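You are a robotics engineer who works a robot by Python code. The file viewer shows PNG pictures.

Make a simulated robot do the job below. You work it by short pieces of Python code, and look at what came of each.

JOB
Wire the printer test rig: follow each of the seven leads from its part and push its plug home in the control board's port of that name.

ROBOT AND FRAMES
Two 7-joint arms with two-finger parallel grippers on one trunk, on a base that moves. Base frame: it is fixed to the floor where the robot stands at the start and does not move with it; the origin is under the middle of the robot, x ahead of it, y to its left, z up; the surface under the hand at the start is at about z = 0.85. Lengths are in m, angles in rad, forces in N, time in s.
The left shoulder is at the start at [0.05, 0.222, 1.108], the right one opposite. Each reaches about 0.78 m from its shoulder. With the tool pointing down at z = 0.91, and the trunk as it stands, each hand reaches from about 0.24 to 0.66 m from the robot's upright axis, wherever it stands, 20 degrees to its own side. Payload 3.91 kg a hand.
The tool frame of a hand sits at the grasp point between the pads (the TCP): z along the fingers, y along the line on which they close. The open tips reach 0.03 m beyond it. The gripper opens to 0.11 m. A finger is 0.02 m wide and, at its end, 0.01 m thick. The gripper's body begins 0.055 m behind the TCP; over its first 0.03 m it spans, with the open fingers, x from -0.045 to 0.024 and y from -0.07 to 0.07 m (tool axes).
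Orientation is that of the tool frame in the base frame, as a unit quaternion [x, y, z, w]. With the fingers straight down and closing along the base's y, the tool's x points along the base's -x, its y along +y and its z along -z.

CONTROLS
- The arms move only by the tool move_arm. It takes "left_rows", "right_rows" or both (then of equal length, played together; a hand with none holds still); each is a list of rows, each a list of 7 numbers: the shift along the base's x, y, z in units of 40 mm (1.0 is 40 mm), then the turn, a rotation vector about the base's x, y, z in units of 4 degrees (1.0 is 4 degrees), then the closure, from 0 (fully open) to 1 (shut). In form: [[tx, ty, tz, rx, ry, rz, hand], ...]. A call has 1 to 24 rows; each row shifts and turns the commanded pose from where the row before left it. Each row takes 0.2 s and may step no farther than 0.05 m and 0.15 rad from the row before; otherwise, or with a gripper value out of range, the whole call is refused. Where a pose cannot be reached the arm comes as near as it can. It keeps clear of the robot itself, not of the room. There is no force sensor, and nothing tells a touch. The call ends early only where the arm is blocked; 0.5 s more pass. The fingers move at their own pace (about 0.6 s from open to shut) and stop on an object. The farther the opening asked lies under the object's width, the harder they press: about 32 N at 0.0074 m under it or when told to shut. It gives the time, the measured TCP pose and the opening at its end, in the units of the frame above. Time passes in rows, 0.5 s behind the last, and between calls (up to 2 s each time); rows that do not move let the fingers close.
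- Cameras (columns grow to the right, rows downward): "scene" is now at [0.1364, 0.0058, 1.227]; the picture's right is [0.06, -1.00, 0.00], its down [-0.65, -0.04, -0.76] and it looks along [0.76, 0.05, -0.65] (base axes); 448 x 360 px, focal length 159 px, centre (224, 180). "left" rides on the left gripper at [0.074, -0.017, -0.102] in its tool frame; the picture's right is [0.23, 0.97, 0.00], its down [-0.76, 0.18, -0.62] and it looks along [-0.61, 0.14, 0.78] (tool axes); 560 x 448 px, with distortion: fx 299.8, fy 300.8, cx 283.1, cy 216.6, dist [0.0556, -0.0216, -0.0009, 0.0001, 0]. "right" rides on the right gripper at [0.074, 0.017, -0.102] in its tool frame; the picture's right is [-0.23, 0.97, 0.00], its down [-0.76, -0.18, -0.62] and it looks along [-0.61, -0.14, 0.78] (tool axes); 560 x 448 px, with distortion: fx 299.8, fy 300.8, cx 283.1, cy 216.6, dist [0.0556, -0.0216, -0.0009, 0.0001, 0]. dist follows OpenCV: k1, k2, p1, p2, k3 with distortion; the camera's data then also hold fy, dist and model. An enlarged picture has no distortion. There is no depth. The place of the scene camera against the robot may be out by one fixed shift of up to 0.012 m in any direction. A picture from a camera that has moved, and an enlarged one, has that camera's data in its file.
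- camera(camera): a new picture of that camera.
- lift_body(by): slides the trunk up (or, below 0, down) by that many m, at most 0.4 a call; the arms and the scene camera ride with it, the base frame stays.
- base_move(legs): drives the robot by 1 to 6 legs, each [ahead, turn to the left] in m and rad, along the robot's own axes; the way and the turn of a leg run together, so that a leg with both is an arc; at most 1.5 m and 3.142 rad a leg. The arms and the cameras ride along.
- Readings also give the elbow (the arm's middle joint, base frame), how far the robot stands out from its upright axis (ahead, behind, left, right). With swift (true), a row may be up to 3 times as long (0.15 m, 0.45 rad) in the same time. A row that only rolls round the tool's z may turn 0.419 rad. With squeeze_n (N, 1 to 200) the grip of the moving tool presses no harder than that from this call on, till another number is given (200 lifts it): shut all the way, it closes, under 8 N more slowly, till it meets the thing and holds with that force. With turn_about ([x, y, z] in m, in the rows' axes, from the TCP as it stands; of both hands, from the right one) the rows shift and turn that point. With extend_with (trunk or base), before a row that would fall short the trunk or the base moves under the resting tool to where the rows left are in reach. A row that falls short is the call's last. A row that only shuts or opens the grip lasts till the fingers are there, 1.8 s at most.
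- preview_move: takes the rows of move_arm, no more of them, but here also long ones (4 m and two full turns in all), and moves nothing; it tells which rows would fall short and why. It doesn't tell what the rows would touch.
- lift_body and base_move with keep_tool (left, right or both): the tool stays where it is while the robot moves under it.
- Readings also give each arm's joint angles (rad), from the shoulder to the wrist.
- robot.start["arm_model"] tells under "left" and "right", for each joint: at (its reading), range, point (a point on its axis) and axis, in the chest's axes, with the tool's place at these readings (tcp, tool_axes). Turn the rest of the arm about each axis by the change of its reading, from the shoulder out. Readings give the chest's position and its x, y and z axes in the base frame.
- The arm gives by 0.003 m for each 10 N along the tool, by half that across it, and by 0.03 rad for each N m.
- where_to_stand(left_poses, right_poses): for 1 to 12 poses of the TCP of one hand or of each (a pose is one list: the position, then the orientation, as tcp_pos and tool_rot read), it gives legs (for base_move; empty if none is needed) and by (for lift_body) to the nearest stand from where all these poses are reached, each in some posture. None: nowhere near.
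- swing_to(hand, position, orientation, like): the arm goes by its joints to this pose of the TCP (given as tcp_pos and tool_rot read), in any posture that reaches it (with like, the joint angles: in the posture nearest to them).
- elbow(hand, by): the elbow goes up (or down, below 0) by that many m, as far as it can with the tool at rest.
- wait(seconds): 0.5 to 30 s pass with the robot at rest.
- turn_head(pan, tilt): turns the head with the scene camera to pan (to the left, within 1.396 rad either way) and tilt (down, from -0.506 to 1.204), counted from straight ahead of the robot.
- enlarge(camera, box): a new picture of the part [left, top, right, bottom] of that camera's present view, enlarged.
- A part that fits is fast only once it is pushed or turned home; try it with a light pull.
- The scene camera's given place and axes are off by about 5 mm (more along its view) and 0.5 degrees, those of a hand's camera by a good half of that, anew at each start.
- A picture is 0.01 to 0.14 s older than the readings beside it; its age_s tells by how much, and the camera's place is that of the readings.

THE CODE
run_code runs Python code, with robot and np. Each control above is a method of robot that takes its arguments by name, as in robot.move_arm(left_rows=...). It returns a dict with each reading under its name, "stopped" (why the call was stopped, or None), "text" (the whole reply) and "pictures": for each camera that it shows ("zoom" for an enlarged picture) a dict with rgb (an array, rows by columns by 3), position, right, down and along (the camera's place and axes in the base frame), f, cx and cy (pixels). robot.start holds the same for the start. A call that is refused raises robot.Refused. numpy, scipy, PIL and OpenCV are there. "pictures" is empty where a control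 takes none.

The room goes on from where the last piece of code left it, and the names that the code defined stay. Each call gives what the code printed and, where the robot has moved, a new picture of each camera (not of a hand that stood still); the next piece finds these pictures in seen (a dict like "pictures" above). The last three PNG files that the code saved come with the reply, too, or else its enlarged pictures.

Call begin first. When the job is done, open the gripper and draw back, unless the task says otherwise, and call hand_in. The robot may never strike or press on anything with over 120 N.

Request:
begin()

```text
The code runs in /workdir/runs/start0.
time_s: 0.0
left_tcp_pos: [0.3266, 0.0969, 1.0731]
left_tool_rot: [0.001, 1.0, 0.001, 0.0]
left_width: 0.1098
left_joint angles: [1.709, 0.553, -1.157, 2.039, 1.915, -1.941, 1.574]
left_elbow: [0.3103, 0.3636, 1.152]
right_tcp_pos: [0.3066, -0.1504, 1.1684]
right_tool_rot: [0.0, 1.0, 0.001, 0.001]
right_width: 0.1098
right_joint angles: [2.059, 0.707, -1.222, 1.93, -0.93, 2.011, -1.702]
right_elbow: [0.2549, -0.4038, 1.2274]
trunk travel left (down, up): [-0.35, 0.132]
robot x, y, heading: [-0.0025, 0.0023, -0.001]
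stands out: [0.381, 0.293, 0.43, 0.468]
chest position: [-0.0003, 0.0008, 1.1084]
chest axes: [[1.0, 0.0, 0.0], [0.0, 1.0, 0.0], [0.0, 0.0, 1.0]]
head pan, tilt: [0.059, 0.707]
at 0 s; pictures: scene, right, left
```

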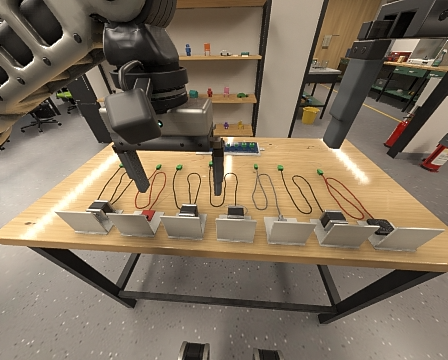

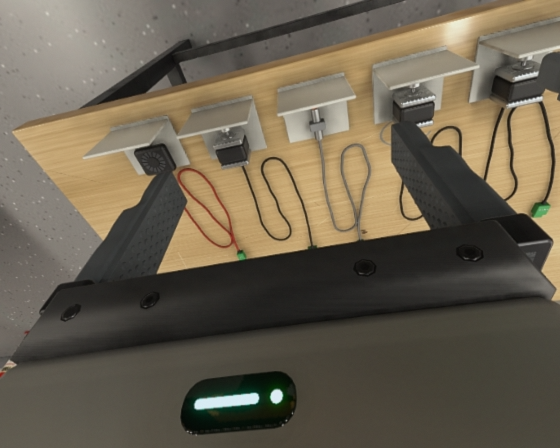

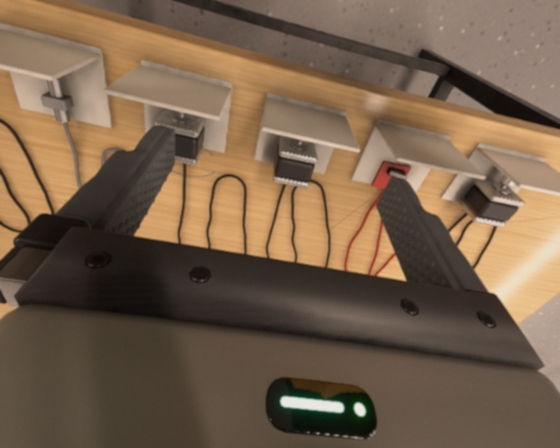

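```python
print(robot.start.keys())
print(robot.start['text'])
print(robot.start['arm_model'])
for k,v in robot.start['pictures'].items():
    print(k,{a:b for a,b in v.items() if a!='rgb'})
r=robot.enlarge(camera='scene',box=[180,120,290,190])
print(r['text'])
r=robot.enlarge(camera='scene',box=[40,130,240,260])
r=robot.enlarge(camera='scene',box=[230,130,448,260])
```

```text
dict_keys(['stopped', 'text', 'time_s', 'left_tcp_pos', 'left_tool_rot', 'left_width', 'left_joint angles', 'left_elbow', 'right_tcp_pos', 'right_tool_rot', 'right_width', 'right_joint angles', 'right_elbow', 'trunk travel left (down, up)', 'robot x, y, heading', 'stands out', 'chest position', 'chest axes', 'head pan, tilt', 'pictures', 'arm_model'])
time_s: 0.0
left_tcp_pos: [0.3266, 0.0969, 1.0731]
left_tool_rot: [0.001, 1.0, 0.001, 0.0]
left_width: 0.1098
left_joint angles: [1.709, 0.553, -1.157, 2.039, 1.915, -1.941, 1.574]
left_elbow: [0.3103, 0.3636, 1.152]
right_tcp_pos: [0.3066, -0.1504, 1.1684]
right_tool_rot: [0.0, 1.0, 0.001, 0.001]
right_width: 0.1098
right_joint angles: [2.059, 0.707, -1.222, 1.93, -0.93, 2.011, -1.702]
right_elbow: [0.2549, -0.4038, 1.2274]
trunk travel left (down, up): [-0.35, 0.132]
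robot x, y, heading: [-0.0025, 0.0023, -0.001]
stands out: [0.381, 0.293, 0.43, 0.468]
chest position: [-0.0003, 0.0008, 1.1084]
chest axes: [[1.0, 0.0, 0.0], [0.0, 1.0, 0.0], [0.0, 0.0, 1.0]]
head pan, tilt: [0.059, 0.707]
{'left': {'at': [1.7085, 0.55309, -1.15663, 2.0382, 1.91375, -1.94133, 1.57376], 'range': [[-1.15192, 2.96706], [-0.40143, 2.56563], [-2.56563, 2.56563], [0.03491, 2.51327], [-2.86234, 2.86234], [-2.00713, 2.00713], [-3.00197, 3.00197]], 'point': [[0.05, 0.1578, 0.0], [0.05, 0.2222, 0.0], [0.1252, 0.2691, 0.0104], [0.3092, 0.363, 0.0441], [0.3277, 0.2795, 0.0837], [0.327, 0.0969, 0.1546], [0.327, 0.0969, 0.0996]], 'axis': [[0.0, -1.0, 0.0], [-0.1373, 0.0, 0.9905], [-0.8428, -0.5254, -0.1168], [0.3351, -0.3424, -0.8778], [0.0038, 0.9321, -0.3621], [-1.0, 0.004, -0.0002], [-0.0002, 0.0, 1.0]], 'slides': [False, False, False, False, False, False, False], 'tcp': [0.327, 0.0969, -0.0354], 'tool_axes': [[-1.0, 0.001, -0.0002], [0.001, 1.0, 0.0], [0.0002, 0.0, -1.0]]}, 'right': {'at': [2.05931, 0.70756, -1.22173, 1.92964, -0.92956, 2.00992, -1.70222], 'range': [[-1.15192, 2.96706], [-0.40143, 2.56563], [-2.56563, 2.56563], [0.03491, 2.51327], [-2.86234, 2.86234], [-2.00713, 2.00713], [-3.00197, 3.00197]], 'point': [[0.05, -0.1578, 0.0], [0.05, -0.2222, 0.0], [0.1099, -0.2803, 0.0318], [0.2573, -0.4014, 0.1179], [0.2835, -0.3259, 0.168], [0.3068, -0.1502, 0.2514], [0.3068, -0.1502, 0.1964]], 'axis': [[0.0, -1.0, 0.0], [0.4693, 0.0, -0.883], [0.6711, -0.65, 0.3567], [-0.6373, -0.2599, 0.7255], [0.119, 0.8969, 0.4259], [-0.9913, 0.1313, 0.0007], [-0.0006, 0.0008, -1.0]], 'slides': [False, False, False, False, False, False, False], 'tcp': [0.3067, -0.1501, 0.0614], 'tool_axes': [[-1.0, 0.0003, 0.0006], [0.0003, 1.0, 0.0008], [-0.0006, 0.0008, -1.0]]}}
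scene {'position': array([0.1364, 0.0058, 1.227 ]), 'right': array([ 0.0601, -0.9982,  0.    ]), 'down': array([-0.6485, -0.039 , -0.7602]), 'along': array([ 0.7588,  0.0457, -0.6497]), 'f': 158.9, 'cx': 224.0, 'cy': 180.0, 'age_s': 0.045}
right {'position': array([ 0.2343, -0.1325,  1.2726]), 'right': array([ 2.282e-01,  9.736e-01, -4.000e-04]), 'down': array([ 0.7618, -0.1782,  0.6227]), 'along': array([ 0.6062, -0.1424, -0.7824]), 'f': 299.8, 'cx': 283.1, 'cy': 216.6, 'fy': 300.8, 'dist': array([ 0.0556, -0.0216, -0.0009,  0.0001,  0.    ]), 'model': 'radial', 'age_s': 0.043}
left {'position': array([0.252 , 0.0786, 1.175 ]), 'right': array([-2.259e-01,  9.742e-01,  4.000e-04]), 'down': array([0.7625, 0.1765, 0.6225]), 'along': array([ 0.6064,  0.1409, -0.7826]), 'f': 299.8, 'cx': 283.1, 'cy': 216.6, 'fy': 300.8, 'dist': array([ 0.0556, -0.0216, -0.0009,  0.0001,  0.    ]), 'model': 'radial', 'age_s': 0.046}
4.07 times; it has an f, cx and cy of its own
at 0 s; pictures: 002_zoom.png, 003_zoom.png, 004_zoom.png
```

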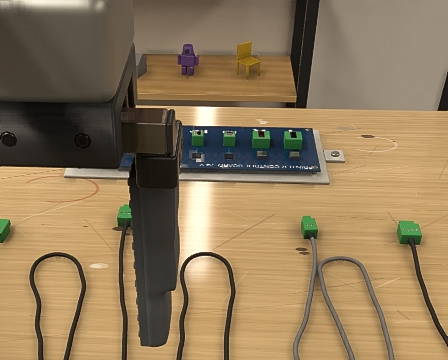

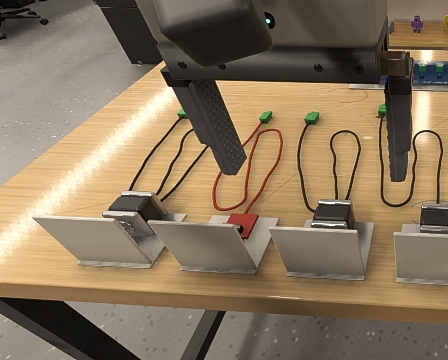

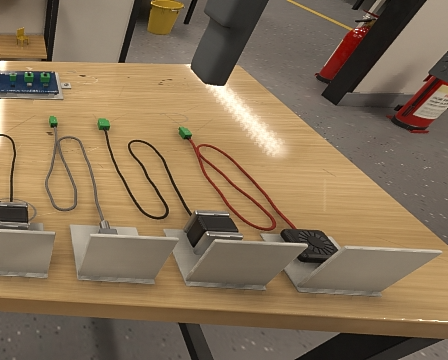

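```python
import cv2, json
from PIL import Image
from scipy.spatial.transform import Rotation as R
def save(img,name): Image.fromarray(np.asarray(img).astype(np.uint8)).save(name)
def ray(p,u,v):
    if 'dist' in p and p['dist'] is not None:
        K=np.array([[p['f'],0,p['cx']],[0,p.get('fy',p['f']),p['cy']],[0,0,1]])
        x,y=cv2.undistortPoints(np.array([[[u,v]]],float),K,np.array(p['dist'],float))[0,0]
    else:
        x,y=(u-p['cx'])/p['f'],(v-p['cy'])/p.get('fy',p['f'])
    d=np.array(p['along'])+x*np.array(p['right'])+y*np.array(p['down'])
    return np.array(p['position']),d/np.linalg.norm(d)
def hit(p,u,v,z=0.85):
    o,d=ray(p,u,v); return o+d*(z-o[2])/d[2]
def proj(p,X):
    X=np.atleast_2d(X)-np.array(p['position'])
    c=np.stack([X@p['right'],X@p['down'],X@p['along']],1)
    K=np.array([[p['f'],0,p['cx']],[0,p.get('fy',p['f']),p['cy']],[0,0,1]])
    d=np.array(p['dist'],float) if p.get('dist') is not None else np.zeros(5)
    return cv2.projectPoints(c,np.zeros(3),np.zeros(3),K,d)[0][:,0]
def tri(obs):
    A=np.zeros((3,3));b=np.zeros(3)
    rs=[ray(*o) for o in obs]
    for o,d in rs:
        M=np.eye(3)-np.outer(d,d);A+=M;b+=M@o
    X=np.linalg.solve(A,b)
    return X,[float(np.linalg.norm(np.cross(X-o,d))) for o,d in rs]
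ims=[]
for pan,tilt in [(1.2,0.5),(0,0.3),(-1.2,0.5),(0,1.2)]:
    r=robot.turn_head(pan=pan,tilt=tilt)
    p=r['pictures'].get('scene') or robot.camera(camera='scene')['pictures']['scene']
    ims.append(p['rgb']); print(p['position'])
save(np.vstack([np.hstack(ims[:2]),np.hstack(ims[2:])]),'look.png')
r=robot.turn_head(pan=0,tilt=0.7)
print(r['text'])
```

```text
[0.0779 0.0975 1.2479]
[ 1.4830e-01 -1.0000e-04  1.2692e+00]
[ 0.078  -0.0976  1.2479]
[ 1.0150e-01 -1.0000e-04  1.1871e+00]
time_s: 8.5
left_tcp_pos: [0.3266, 0.0969, 1.0731]
left_tool_rot: [0.001, 1.0, 0.001, 0.0]
left_width: 0.1098
left_joint angles: [1.709, 0.553, -1.157, 2.039, 1.915, -1.941, 1.574]
left_elbow: [0.3103, 0.3636, 1.152]
right_tcp_pos: [0.3066, -0.1504, 1.1684]
right_tool_rot: [0.0, 1.0, 0.001, 0.001]
right_width: 0.1098
right_joint angles: [2.059, 0.707, -1.222, 1.93, -0.93, 2.011, -1.702]
right_elbow: [0.2549, -0.4038, 1.2274]
trunk travel left (down, up): [-0.35, 0.132]
robot x, y, heading: [-0.0025, 0.0023, -0.001]
stands out: [0.381, 0.293, 0.43, 0.468]
chest position: [-0.0003, 0.0008, 1.1084]
chest axes: [[1.0, 0.0, 0.0], [0.0, 1.0, 0.0], [0.0, 0.0, 1.0]]
head pan, tilt: [0.0, 0.7]
at 8 s; pictures: scene, look.png
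```

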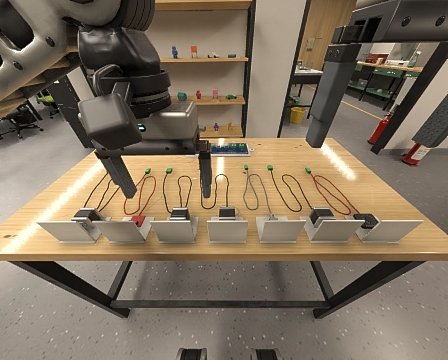

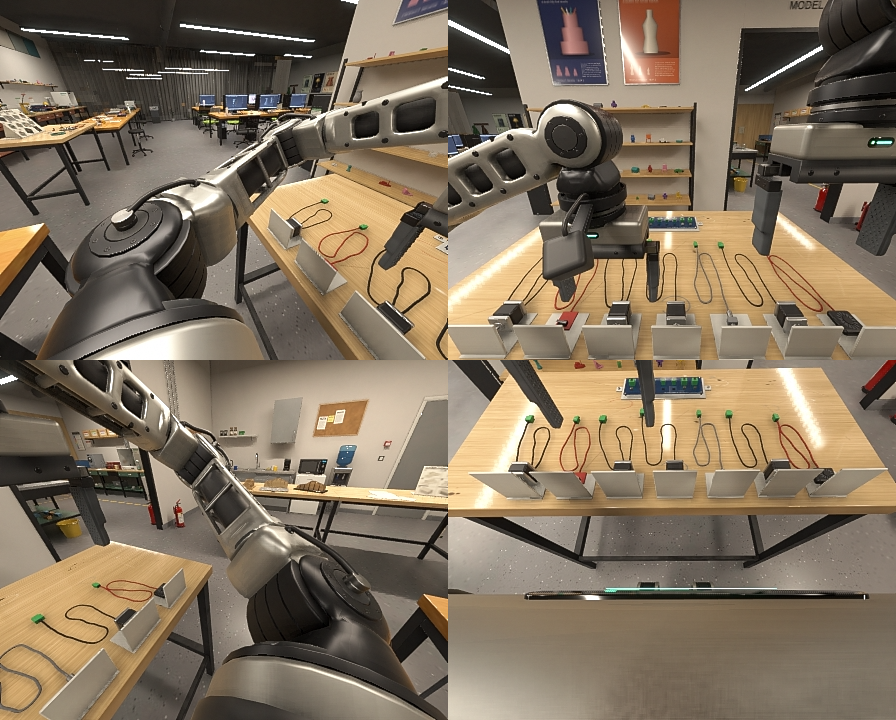

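```python
ST={}
def upd(r):
    for k,v in r.items():
        if k not in('pictures','text'): ST[k]=v
    if r.get('stopped'): print('STOPPED:',r['stopped'])
    return r
upd(r)
GR={'left':0.0,'right':0.0}
def pose(h): return np.array(ST[h+'_tcp_pos']),R.from_quat(ST[h+'_tool_rot'])
DOWN=R.from_quat([0,1,0,0])
def ori(yaw=0,pitch=0,roll=0):
    # yaw about base z (deg); pitch: fingers lean toward the hand's front (+x at yaw 0)
    return R.from_euler('z',yaw,degrees=True)*R.from_euler('y',-pitch,degrees=True)*R.from_euler('x',roll,degrees=True)*DOWN
def mkrows(h,pos=None,rot=None,grip=None,step=0.03,astep=0.12,p0=None,r0=None,n=None,via=None):
    P,Q=pose(h)
    if p0 is not None:P=np.array(p0)
    if r0 is not None:Q=r0
    d=(np.array(pos)-P) if pos is not None else np.zeros(3)
    rv=(rot*Q.inv()).as_rotvec() if rot is not None else np.zeros(3)
    if n is None: n=int(max(1,np.ceil(np.linalg.norm(d)/step),np.ceil(np.linalg.norm(rv)/astep)))
    g=GR[h] if grip is None else grip
    return [list(map(float,list(d/n/0.04)+list(np.degrees(rv)/n/4)+[g])) for _ in range(n)]
def play(h,rows,**kw):
    r=None
    for i in range(0,len(rows),24):
        r=upd(robot.move_arm(**{h+'_rows':rows[i:i+24]},**kw))
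        GR[h]=rows[i:i+24][-1][6]
        if r.get('stopped'): print(r['text']);break
    return r
def go(h,pos=None,rot=None,grip=None,step=0.03,astep=0.12,**kw):
    r=play(h,mkrows(h,pos,rot,grip,step,astep),**kw)
    return r
def show(h):
    P,Q=pose(h);print(h,P.round(4),Q.as_quat().round(4),'w',ST[h+'_width'],'j',ST[h+'_joint angles'])
def cam(c): return robot.camera(camera=c)['pictures'][c]
def zoom(c,box,name=None):
    z=robot.enlarge(camera=c,box=[float(b) for b in box])['pictures']['zoom']
    if name: save(z['rgb'],name)
    return z
r=go('left',[0.33,0.30,1.15]); print(r['text'])
r=go('right',[0.33,-0.30,1.15]); show('right')
z1=zoom('scene',[190,130,265,175])
z2=zoom('scene',[100,150,230,250])
z3=zoom('scene',[230,150,400,250])
print(z1['rgb'].shape)
```

```text
time_s: 10.5
left_tcp_pos: [0.3295, 0.301, 1.1497]
left_tool_rot: [0.001, 1.0, 0.0, 0.0]
left_width: 0.1098
left_joint angles: [2.356, 1.147, -1.684, 1.909, 2.108, -2.016, 0.867]
left_elbow: [0.1535, 0.4834, 1.206]
right_tcp_pos: [0.3066, -0.1503, 1.1684]
right_tool_rot: [0.0, 1.0, 0.001, 0.001]
right_width: 0.1098
right_joint angles: [2.059, 0.707, -1.222, 1.93, -0.93, 2.009, -1.702]
right_elbow: [0.2549, -0.4038, 1.2274]
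left joints allow a turn about the tool's z of: [3.84, -2.269]
trunk travel left (down, up): [-0.35, 0.132]
robot x, y, heading: [-0.0025, 0.0023, -0.001]
stands out: [0.377, 0.293, 0.55, 0.468]
chest position: [-0.0003, 0.0009, 1.1085]
chest axes: [[1.0, 0.0, -0.0001], [0.0, 1.0, -0.0001], [0.0001, 0.0001, 1.0]]
head pan, tilt: [0.0, 0.7]
right [ 0.3317 -0.3006  1.1506] [0.    1.    0.001 0.   ] w 0.1098 j [2.374, 1.136, -1.703, 1.899, -1.026, 2.011, -2.276]
(360, 448, 3)
at 12 s; pictures: scene, right, left, 017_zoom.png, 018_zoom.png, 019_zoom.png
```

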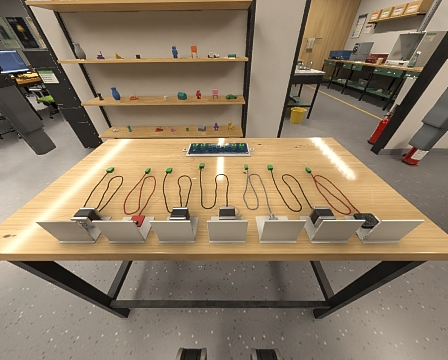

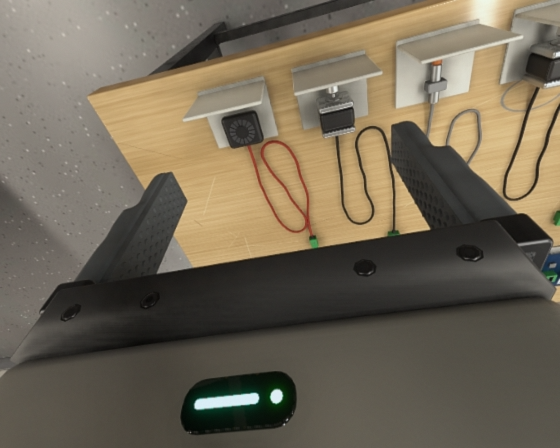

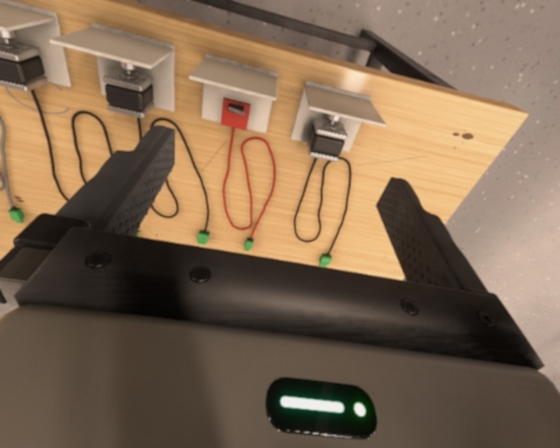

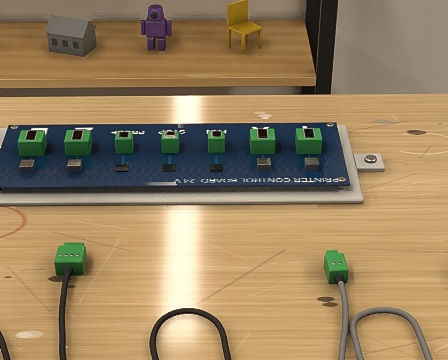

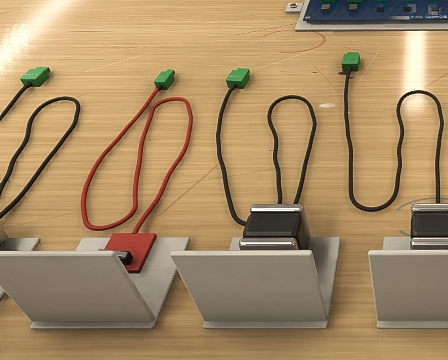

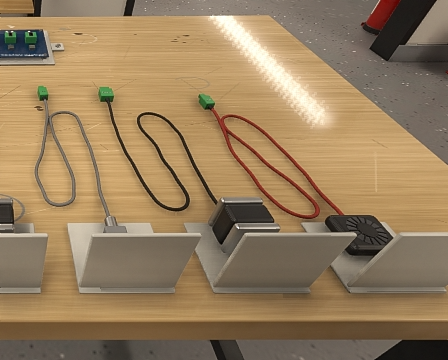

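```python
def prev(h,pos,rot,**kw):
    rows=mkrows(h,pos,rot,step=0.04,astep=0.14)
    return robot.preview_move(**{h+'_rows':rows[:24]})['text']
print(prev('right',[0.68,-0.02,1.02],ori(0,25)))
r=go('right',[0.50,-0.1,1.12],ori(0,15))
r=go('right',[0.68,-0.02,1.02],ori(0,25)); print(r['text'])
p=cam('right')
print(proj(p,[[0.81,0.03,0.86]]))
```

```text
right hand would fall short: row 12 (row 12: the arm is stretched; short by 0.004 m and 0.0 rad; the last pose is in reach with the trunk moved by 0.05 m; with extend_with the robot looks for a place from which the rows are in reach)
time_s: 16.5
left_tcp_pos: [0.3298, 0.2995, 1.1486]
left_tool_rot: [0.0, 1.0, 0.001, 0.0]
left_width: 0.1098
left_joint angles: [2.356, 1.143, -1.682, 1.908, 2.108, -2.018, 0.871]
left_elbow: [0.1545, 0.485, 1.2069]
right_tcp_pos: [0.675, -0.0212, 1.0207]
right_tool_rot: [0.001, 0.977, 0.001, 0.215]
right_width: 0.1098
right_joint angles: [1.745, -0.274, -1.792, 0.157, -1.463, 1.302, -2.697]
right_elbow: [0.326, -0.1237, 1.1504]
right hand out of reach, approached as far as the arm can: row 8 (row 8: the arm is stretched; short by 0.006 m and 0.0 rad)
right joints allow a turn about the tool's z of: [5.76, -0.349]
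trunk travel left (down, up): [-0.35, 0.132]
robot x, y, heading: [-0.0025, 0.0023, -0.001]
stands out: [0.696, 0.293, 0.549, 0.293]
chest position: [-0.0002, 0.0, 1.1067]
chest axes: [[1.0, 0.0, 0.0001], [0.0, 1.0, -0.0002], [-0.0001, 0.0002, 1.0]]
head pan, tilt: [0.0, 0.7]
[[343.76290875 122.20231894]]
at 16 s; pictures: scene, right
```

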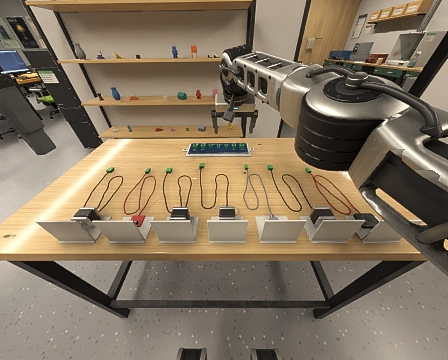

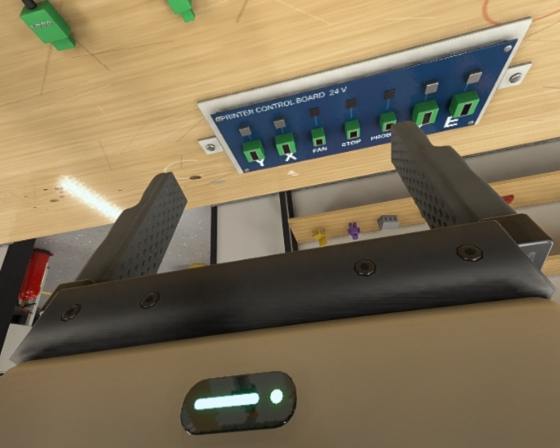

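```python
pA=cam('right')
za=zoom('right',[230,100,350,190])
zb=zoom('right',[380,60,500,150])
zc=zoom('right',[0,0,120,90])
print(za['rgb'].shape)
for u,v in [(253,154),(287,145),(319,137),(352,129),(389,121),(426,113),(464,104)]:
    print(hit(pA,u,v,0.872).round(4))
```

```text
(445, 560, 3)
[ 0.8137 -0.0698  0.872 ]
[ 0.8112 -0.0317  0.872 ]
[0.8099 0.0024 0.872 ]
[0.809  0.0361 0.872 ]
[0.8096 0.0722 0.872 ]
[0.8103 0.1069 0.872 ]
[0.81   0.1408 0.872 ]
at 16 s; pictures: 027_zoom.png, 028_zoom.png, 029_zoom.png
```

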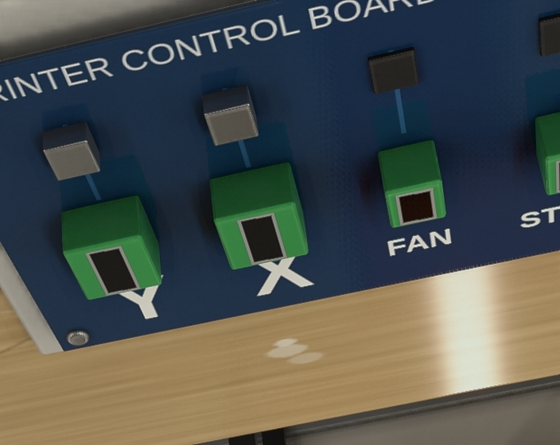

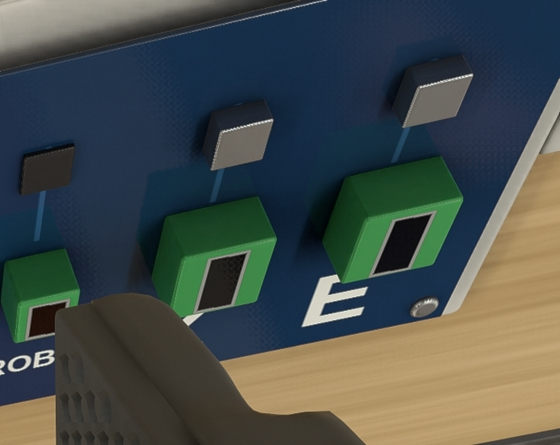

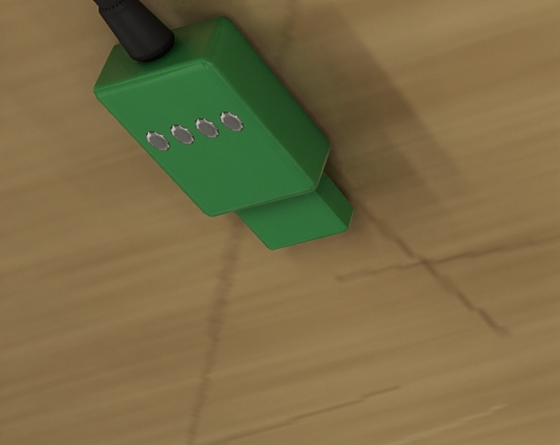

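```python
ps=cam('scene')
zs=zoom('scene',[195,105,270,165],'a.png')
zr=zoom('right',[270,190,400,280],'b.png')
for n,(u,v) in dict(farL=(104,139),farR=(333,138),nearL=(0,253),nearR=(447,254),nearM=(224,254)).items():
    print(n,hit(ps,u,v).round(3))
print(tri([(ps,216,128),(pA,353,231)]))
print(tri([(ps,231,128),(pA,320,238)]))
```

```text
farL [0.923 0.637 0.85 ]
farR [ 0.935 -0.586  0.85 ]
nearL [0.315 0.533 0.85 ]
nearR [ 0.312 -0.529  0.85 ]
nearM [ 0.312 -0.     0.85 ]
(array([1.65574089, 0.07965945, 0.62320239]), [0.008541933732396473, 0.008541933732396199])
(array([ 0.46129663, -0.00719089,  1.11007735]), [0.01515440407338078, 0.015154404073380532])
at 16 s; pictures: a.png, b.png
```

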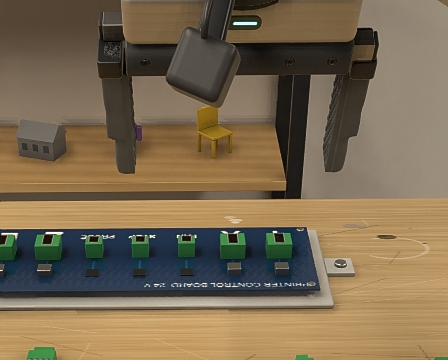

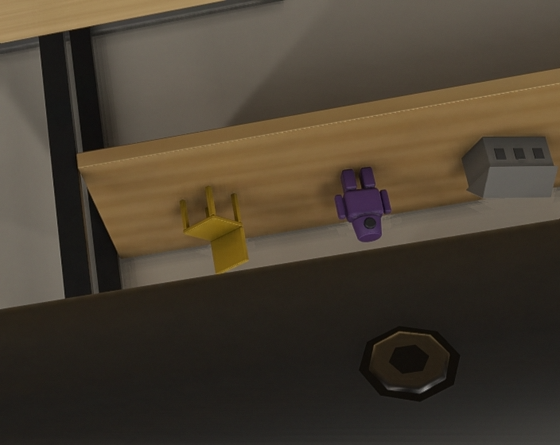

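```python
print(tri([(zs,286,181),(zr,80,165)]))
print(tri([(zs,42,150),(zr,520,165)]))
r=go('right',[0.45,-0.35,1.2],ori(0,55)); show('right')
r=go('left',[0.45,0.35,1.2],ori(0,55)); show('left')
pr=cam('right');pl=cam('left')
```

```text
(array([ 2.02019499, -0.22624239,  0.36975999]), [0.012918433016335341, 0.012918433016335221])
(array([1.54252351, 0.20023733, 0.65462021]), [0.012226507013958932, 0.012226507013958963])
right [ 0.4515 -0.351   1.2002] [ 0.      0.8852 -0.003   0.4651] w 0.1098 j [2.436, 1.374, -1.768, 2.037, -1.73, 1.319, -2.457]
left [0.4495 0.3509 1.2022] [0.     0.8875 0.001  0.4608] w 0.1098 j [2.33, 1.381, -1.648, 2.035, 1.414, -1.346, 0.672]
at 22 s; pictures: scene, right, left
```

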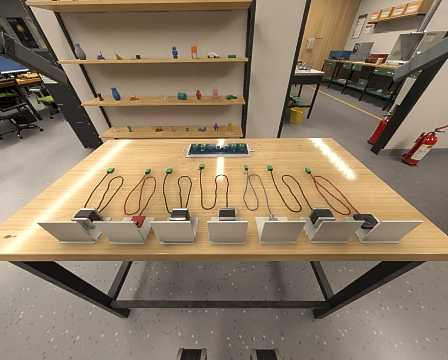

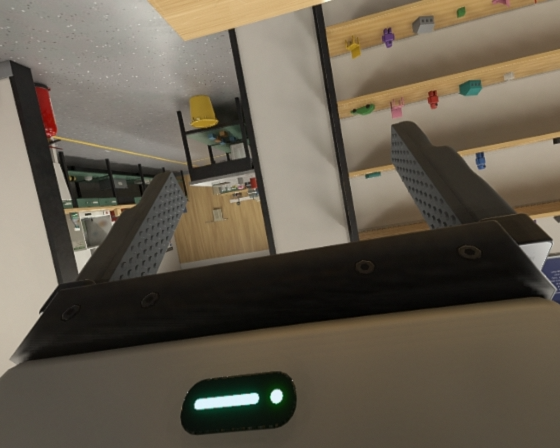

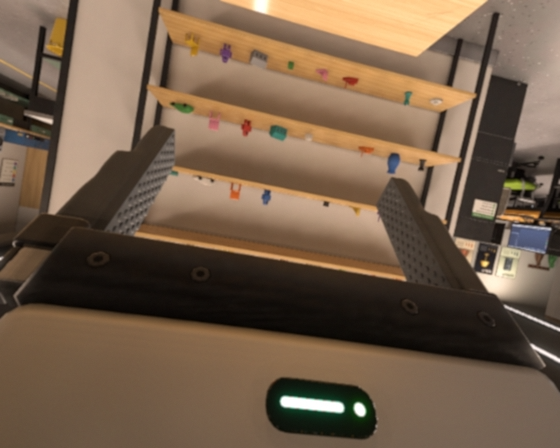

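```python
print('purple',tri([(pr,389,37),(pl,227,53)]))
print('red',tri([(pr,433,100),(pl,246,128)]))
print('corner',tri([(pr,326,31),(pl,159,9)]))
print('corner2',tri([(pr,338,104),(pl,148,87)]))
print('left post foot',hit(pl,497,14,0),hit(pl,459,40,0))
ps=cam('scene')
print('ext',hit(ps,372,143,0),hit(ps,410,164,0),'wall',hit(ps,375,153,0),hit(ps,440,168,0), 'left pillar',hit(ps,80,160,0),hit(ps,100,148,0))
r=go('right',[0.35,-0.3,1.2],ori(0,45)); r=go('left',[0.35,0.3,1.2],ori(0,45))
ims=[]
for pan,tilt in [(1.39,0.9),(0.7,0.7),(-1.39,0.9),(-0.7,0.7)]:
    r=upd(robot.turn_head(pan=pan,tilt=tilt))
    ims.append(cam('scene'))
save(np.vstack([np.hstack([i['rgb'] for i in ims[:2]]),np.hstack([i['rgb'] for i in ims[2:]])]),'look.png')
```

```text
purple (array([2.00676882, 0.11877979, 0.48777132]), [0.0009724291766083224, 0.000972429176608271])
red (array([2.0039889 , 0.28172794, 0.84196577]), [0.0006863482465124295, 0.0006863482465123259])
corner (array([ 1.87361069, -0.19487839,  0.43831429]), [0.005000819196119726, 0.005000819196119738])
corner2 (array([ 1.87390143, -0.19349612,  0.78673788]), [0.0007513318443111845, 0.0007513318443111488])
left post foot [1.89797256 1.4931093  0.        ] [2.17330946 1.48427482 0.        ]
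ext [ 2.55044983 -2.46061732  0.        ] [ 1.93485048 -2.5400421   0.        ] wall [ 2.2273031 -2.2751273  0.       ] [ 1.84140138 -2.85242431  0.        ] left pillar [2.03892705 2.03344932 0.        ] [2.38517932 1.95731071 0.        ]
at 32 s; pictures: scene, right, left, look.png
```

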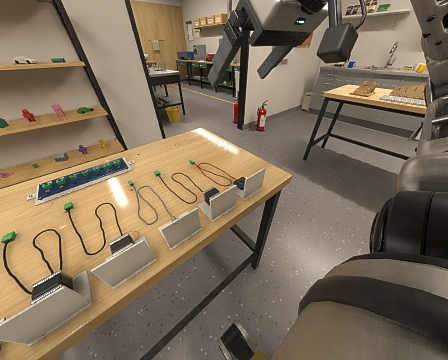

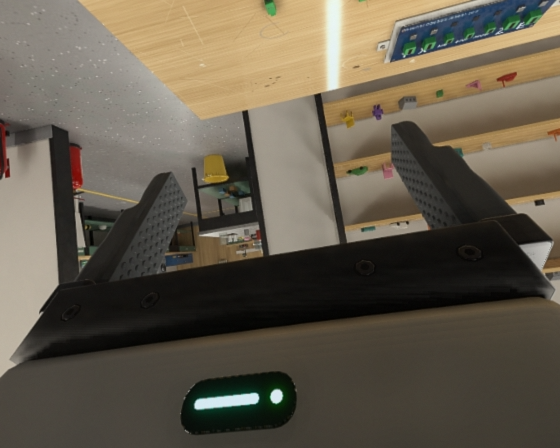

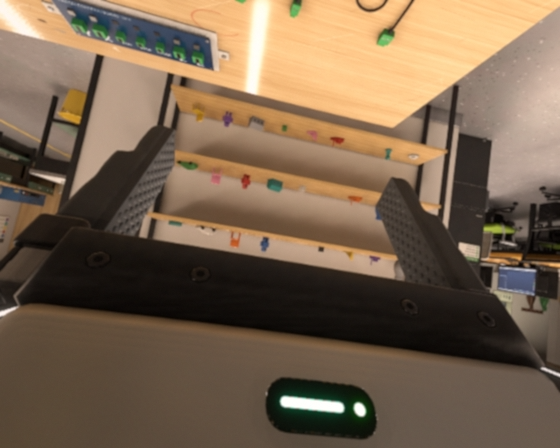

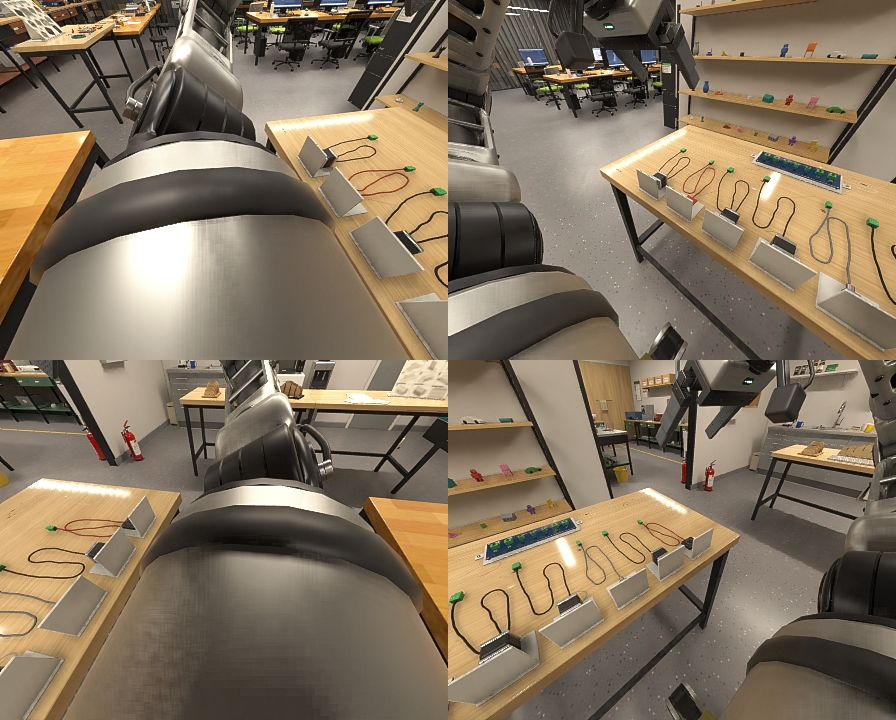

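```python
print('behind table L',hit(ims[0],92,131),hit(ims[0],5,318),hit(ims[0],0,139))
print('behind table R',hit(ims[2],368,138),hit(ims[2],440,265),hit(ims[2],447,148))
print('work table',hit(ims[0],265,123),hit(ims[2],181,133),hit(ims[3],291,173),hit(ims[3],200,129),hit(ims[1],152,168),hit(ims[1],241,125))
print('right table feet',hit(ims[3],305,159,0),hit(ims[2],194,119,0),hit(ims[2],375,112,0),hit(ims[2],393,133,0))
print('table feet',hit(ims[3],256,258,0),hit(ims[1],192,261,0))
def P7(p,q): return list(map(float,list(p)+list(q.as_quat())))
q=R.from_euler('x',-45,degrees=True)*ori(90)
print(q.as_matrix().round(2))
print(robot.where_to_stand(right_poses=[P7([0.81,0.0,0.91],ori(0))])['text'])
```

```text
behind table L [-0.34674047  0.69075484  0.85      ] [-0.31721331  0.13518155  0.85      ] [-0.65981346  0.69843158  0.85      ]
behind table R [-0.37620893 -0.65402109  0.85      ] [-0.36494964 -0.22768975  0.85      ] [-0.62339612 -0.64296097  0.85      ]
work table [0.32305665 0.62304461 0.85      ] [ 0.30858    -0.55891242  0.85      ] [ 0.32157281 -0.57835462  0.85      ] [ 0.90998475 -0.54499016  0.85      ] [0.32602429 0.62432479 0.85      ] [0.93401753 0.61564587 0.85      ]
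right table feet [ 0.84007705 -2.17710221  0.        ] [ 0.83898271 -2.02165849  0.        ] [-1.72424951 -2.68607102  0.        ] [-1.74342533 -2.16583719  0.        ]
table feet [ 0.37001275 -0.59464095  0.        ] [0.35461521 0.5788517  0.        ]
[[-0.   -1.    0.  ]
 [-0.71  0.   -0.71]
 [ 0.71 -0.   -0.71]]
legs: [[1.125, 0.0]]
by: 0.0
at 32 s; pictures: scene
```

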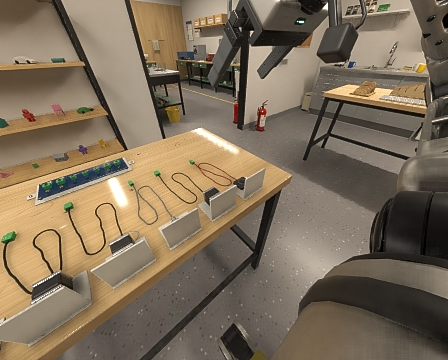

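```python
upd(robot.turn_head(pan=0,tilt=0.7))
p_init=cam('scene')
r=go('right',[0.33,-0.16,1.2],ori(0,30)); r=go('left',[0.33,0.16,1.2],ori(0,30))
print(ST['stands out'],ST['left_elbow'],ST['right_elbow'])
r=upd(robot.base_move(legs=[[0,-0.6]])); print(ST['robot x, y, heading'],ST['stands out'])
if not r['stopped']:
    r=upd(robot.base_move(legs=[[0,-np.pi/2-ST['robot x, y, heading'][2]]])); print(r['text'])
```

```text
[0.353, 0.293, 0.49, 0.491] [0.1815, 0.4291, 1.275] [0.1564, -0.4284, 1.2937]
[-0.0027, -0.0019, -0.597] [0.353, 0.293, 0.49, 0.491]
time_s: 41.6
left_tcp_pos: [0.1603, -0.3295, 1.201]
left_tool_rot: [0.682, 0.684, -0.184, 0.18]
left_width: 0.1098
left_joint angles: [2.478, 0.84, -1.525, 2.114, 1.97, -1.712, 1.314]
left_elbow: [0.4311, -0.1812, 1.2783]
right_tcp_pos: [-0.1602, -0.3303, 1.2003]
right_tool_rot: [0.683, 0.682, -0.182, 0.185]
right_width: 0.1098
right_joint angles: [2.62, 0.834, -1.684, 2.112, -1.127, 1.627, -1.868]
right_elbow: [-0.4278, -0.1599, 1.2918]
trunk travel left (down, up): [-0.35, 0.133]
robot x, y, heading: [0.0006, 0.0009, -1.572]
stands out: [0.353, 0.293, 0.49, 0.491]
chest position: [-0.0004, 0.0005, 1.1073]
chest axes: [[0.0004, -1.0, 0.0], [1.0, 0.0004, -0.0003], [0.0003, 0.0, 1.0]]
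head pan, tilt: [-0.002, 0.698]
at 42 s; pictures: scene, right, left
```

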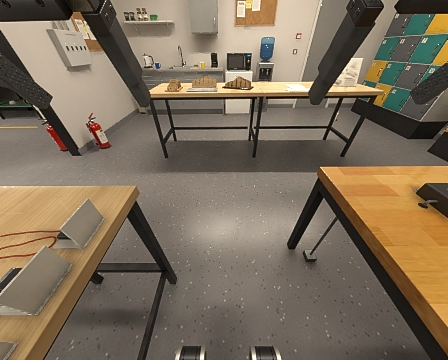

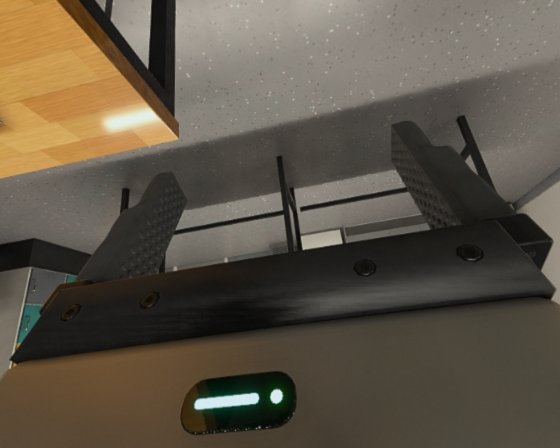

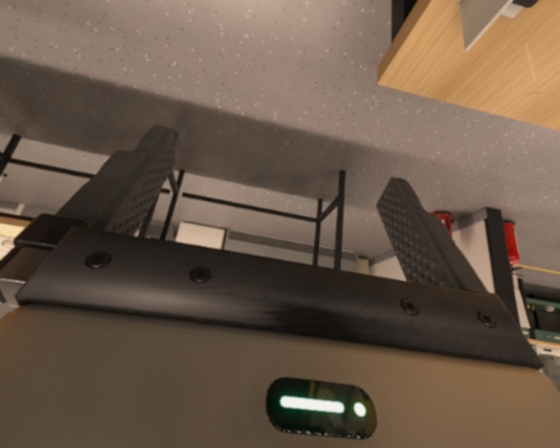

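```python
ps=cam('scene')
print(hit(ps,137,187),hit(ps,320,167),hit(ps,173,283,0),hit(ps,291,248,0),hit(ps,309,258,0),hit(ps,166,157,0),hit(ps,343,156,0))
upd(robot.turn_head(pan=-0.6,tilt=0.5))
```

```text
[ 0.3053268  -0.54849461  0.85      ] [-0.39311294 -0.66940992  0.85      ] [ 0.34553934 -0.51337578  0.        ] [-0.53349884 -0.75749932  0.        ] [-6.44729579e-01 -6.79344333e-01 -2.22044605e-16] [ 0.84102903 -2.1188855   0.        ] [-1.74517537 -2.14639819  0.        ]
at 43 s; pictures: scene
```

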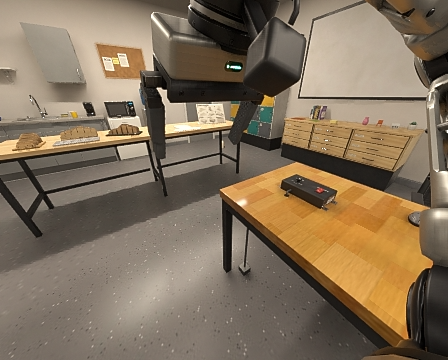

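```python
upd(robot.turn_head(pan=0,tilt=0.7))
def bm(legs,**kw):
    r=upd(robot.base_move(legs=[[float(a),float(b)] for a,b in legs],**kw)); print('base',ST['robot x, y, heading']); return r
def wrap(a): return (a+np.pi)%(2*np.pi)-np.pi
r=bm([[0,-0.045],[0.6,0]])
if not r['stopped']: r=bm([[0.65,0.04]])
if not r['stopped']: r=bm([[0,-ST['robot x, y, heading'][2]]])
```

```text
base [-0.0271, -0.6078, -1.607]
base [-0.0374, -1.2568, -1.563]
base [-0.033, -1.2529, -0.001]
at 56 s; pictures: scene, right, left
```

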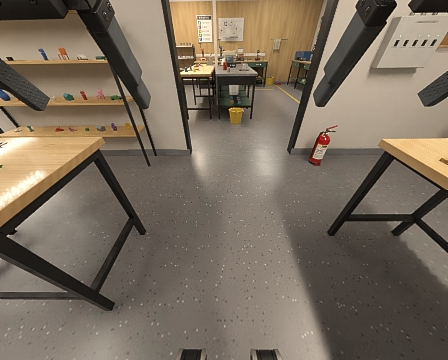

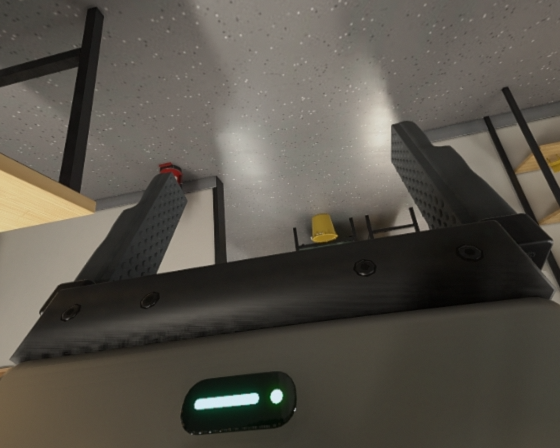

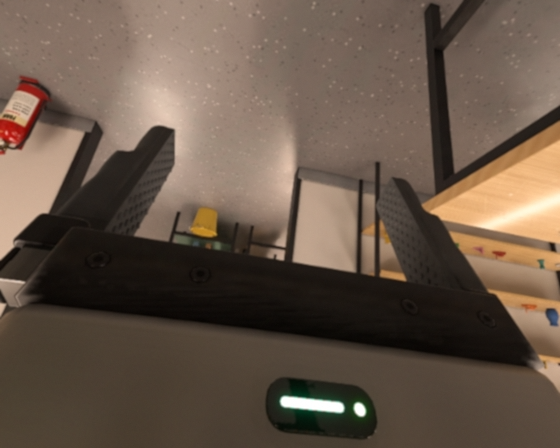

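```python
ps=cam('scene'); print(hit(ps,381,140),hit(ps,331,235,0),hit(ps,102,139),hit(ps,143,234,0),hit(ps,149,166,0))
r=bm([[1.31-ST['robot x, y, heading'][0],0]])
if not r['stopped']: r=bm([[0,np.pi/2-ST['robot x, y, heading'][2]]])
```

```text
[ 0.88127539 -2.08175168  0.85      ] [ 0.83797228 -2.16327623  0.        ] [ 0.89255821 -0.60179353  0.85      ] [ 0.8465283  -0.56007483  0.        ] [ 1.85761947 -0.24512355  0.        ]
base [1.3015, -1.2588, -0.009]
base [1.3062, -1.2598, 1.588]
at 67 s; pictures: scene, right, left
```

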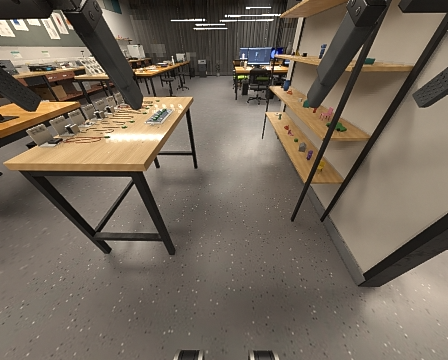

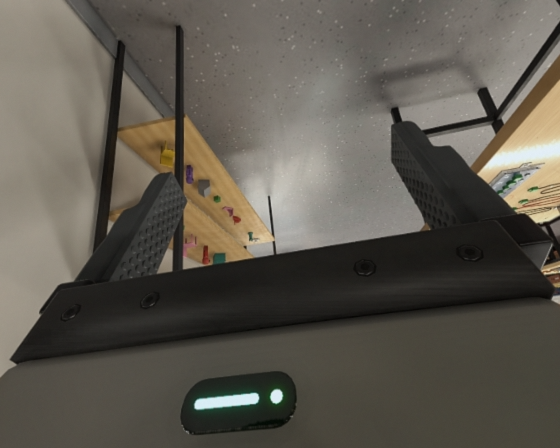

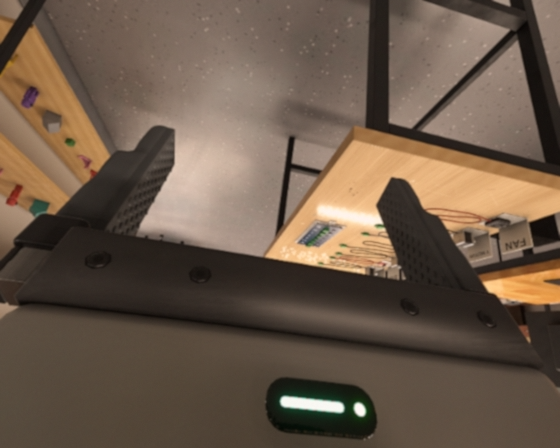

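```python
r=bm([[1.29,0]])
if not r['stopped']: r=bm([[0,wrap(np.pi-ST['robot x, y, heading'][2])]])
print(r['text'])
z1=zoom('scene',[60,100,230,200])
z2=zoom('scene',[220,100,390,200])
```

```text
base [1.2848, 0.0272, 1.583]
base [1.2822, 0.0271, 3.126]
time_s: 78.0
left_tcp_pos: [0.9505, -0.1257, 1.2]
left_tool_rot: [0.966, -0.006, -0.258, -0.005]
left_width: 0.1098
left_joint angles: [2.477, 0.84, -1.524, 2.114, 1.969, -1.714, 1.314]
left_elbow: [1.0933, -0.4015, 1.2758]
right_tcp_pos: [0.9548, 0.193, 1.2006]
right_tool_rot: [0.966, -0.009, -0.258, 0.0]
right_width: 0.1098
right_joint angles: [2.615, 0.834, -1.681, 2.114, -1.129, 1.627, -1.866]
right_elbow: [1.1297, 0.4602, 1.2922]
trunk travel left (down, up): [-0.35, 0.133]
robot x, y, heading: [1.2822, 0.0271, 3.126]
stands out: [0.354, 0.293, 0.49, 0.491]
chest position: [1.2824, 0.0277, 1.1067]
chest axes: [[-0.9999, 0.0167, 0.0], [-0.0167, -0.9999, 0.0001], [0.0, 0.0001, 1.0]]
head pan, tilt: [0.0, 0.698]
at 78 s; pictures: scene, right, left, 073_zoom.png, 074_zoom.png
```

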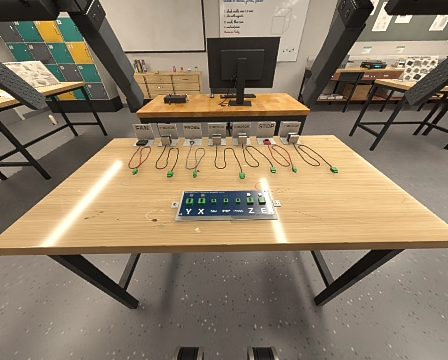

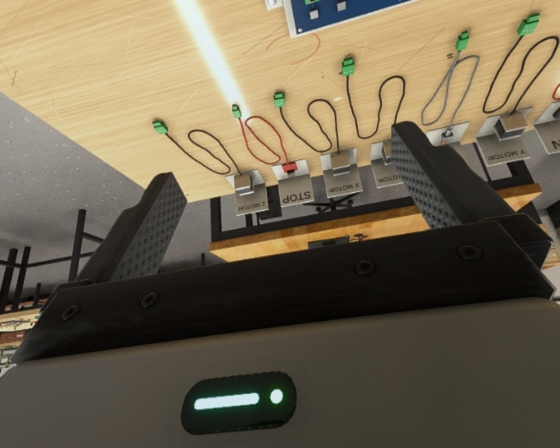

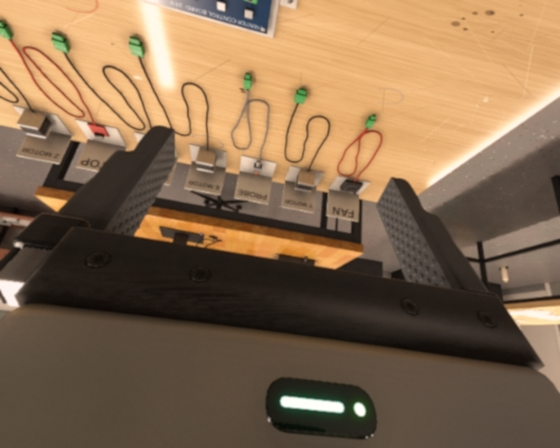

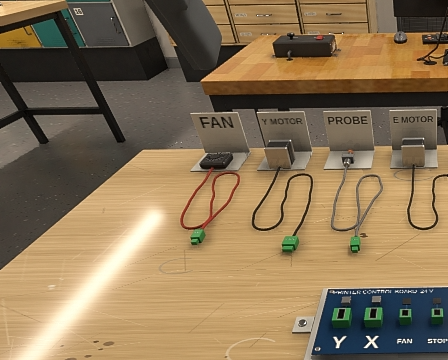

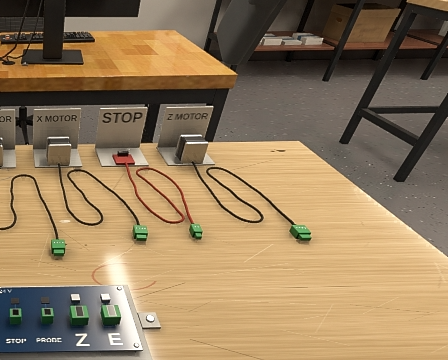

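```python
ps=cam('scene'); print('edge',hit(ps,224,248),hit(ps,100,248),hit(ps,350,248))
r=bm([[0,wrap(np.pi-ST['robot x, y, heading'][2])],[0.11,0]])
print(r['text'])
from scipy.optimize import least_squares
AM=robot.start['arm_model']
def fk(h,q,chest=None):
    m=AM[h]; Rm=np.eye(3); t=np.zeros(3); pts=[]
    for i in range(7):
        a=np.array(m['axis'][i]);a=a/np.linalg.norm(a); p=np.array(m['point'][i])
        pts.append(Rm@p+t)
        Ri=R.from_rotvec(a*(q[i]-m['at'][i])).as_matrix()
        t=t+Rm@(p-Ri@p); Rm=Rm@Ri
    P=Rm@np.array(m['tcp'])+t; Q=Rm@np.array(m['tool_axes']).T
    C=np.array(ST['chest axes']).T; c=np.array(ST['chest position']) if chest is None else np.array(chest)
    return C@P+c,R.from_matrix(C@Q),[C@x+c for x in pts]
for h in('left','right'):
    P,Q,pts=fk(h,ST[h+'_joint angles']); print(P-pose(h)[0],(Q*pose(h)[1].inv()).as_rotvec())
def ik(h,P,Q,q0=None,chest=None,w=0.003):
    q0=np.array(ST[h+'_joint angles'] if q0 is None else q0,float); rg=np.array(AM[h]['range'])
    q0=np.clip(q0,rg[:,0]+0.021,rg[:,1]-0.021)
    def f(q):
        p,r,_=fk(h,q,chest); return np.r_[p-P,0.2*(r*Q.inv()).as_rotvec(),w*(q-q0)]
    s=least_squares(f,q0,bounds=(rg[:,0]+0.02,rg[:,1]-0.02))
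    return s.x,np.linalg.norm(s.fun[:6])
```

```text
edge [0.95437141 0.03360236 0.85      ] [ 0.94931843 -0.2698388   0.85      ] [0.95950506 0.34188775 0.85      ]
base [1.1743, 0.0251, 3.137]
time_s: 79.9
left_tcp_pos: [0.8439, -0.1316, 1.2]
left_tool_rot: [0.966, 0.0, -0.257, -0.003]
left_width: 0.1098
left_joint angles: [2.477, 0.84, -1.524, 2.114, 1.969, -1.714, 1.314]
left_elbow: [0.9944, -0.4028, 1.2752]
right_tcp_pos: [0.8444, 0.1883, 1.2004]
right_tool_rot: [0.966, -0.002, -0.258, 0.001]
right_width: 0.1098
right_joint angles: [2.615, 0.834, -1.681, 2.114, -1.129, 1.627, -1.866]
right_elbow: [1.0121, 0.4582, 1.2935]
trunk travel left (down, up): [-0.35, 0.133]
robot x, y, heading: [1.1743, 0.0251, 3.137]
stands out: [0.354, 0.293, 0.49, 0.491]
chest position: [1.173, 0.0293, 1.1075]
chest axes: [[-1.0, 0.0022, -0.0003], [-0.0022, -1.0, 0.0], [-0.0003, 0.0, 1.0]]
head pan, tilt: [0.0, 0.698]
[-0.00075951  0.00134536 -0.00028749] [ 7.22611161e-05 -4.33542788e-04  6.15548472e-04]
[-0.00089675  0.00136333 -0.00029738] [-0.00047891  0.00132295  0.00088405]
at 80 s; pictures: scene, right, left
```

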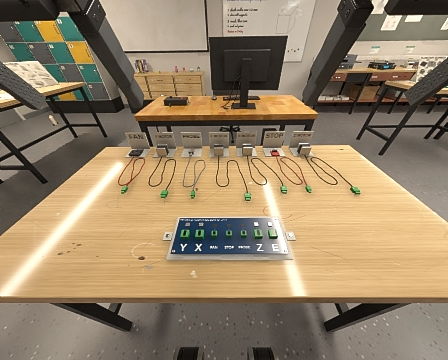

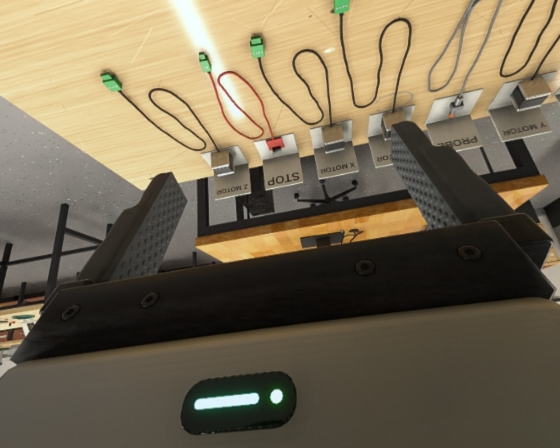

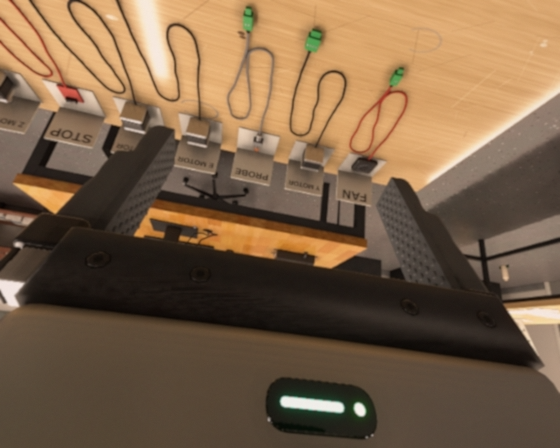

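```python
def zat(c,X,half=47,name=None,p=None):
    p=p or cam(c)
    u,v=proj(p,X)[0]; H,W=p['rgb'].shape[:2]; hv=half*H/W
    u=np.clip(u,half,W-half); v=np.clip(v,hv,H-hv)
    return zoom(c,[u-half,v-hv,u+half,v+hv],name)
r=go('left',[0.86,-0.25,1.15],ori(180,10))
r=go('right',[0.80,0.06,0.98],ori(180,0)); show('right')
pB1=cam('right')
zB1=[zat('right',[0.815,y,0.865],56,p=pB1) for y in(-0.05,0.035,0.12)]
```

```text
right [0.8004 0.0608 0.9798] [ 1.    -0.002  0.001  0.001] w 0.1098 j [2.059, 0.34, -1.901, 1.868, -1.161, 1.304, -1.745]
at 84 s; pictures: scene, right, left, 082_zoom.png, 083_zoom.png, 084_zoom.png
```

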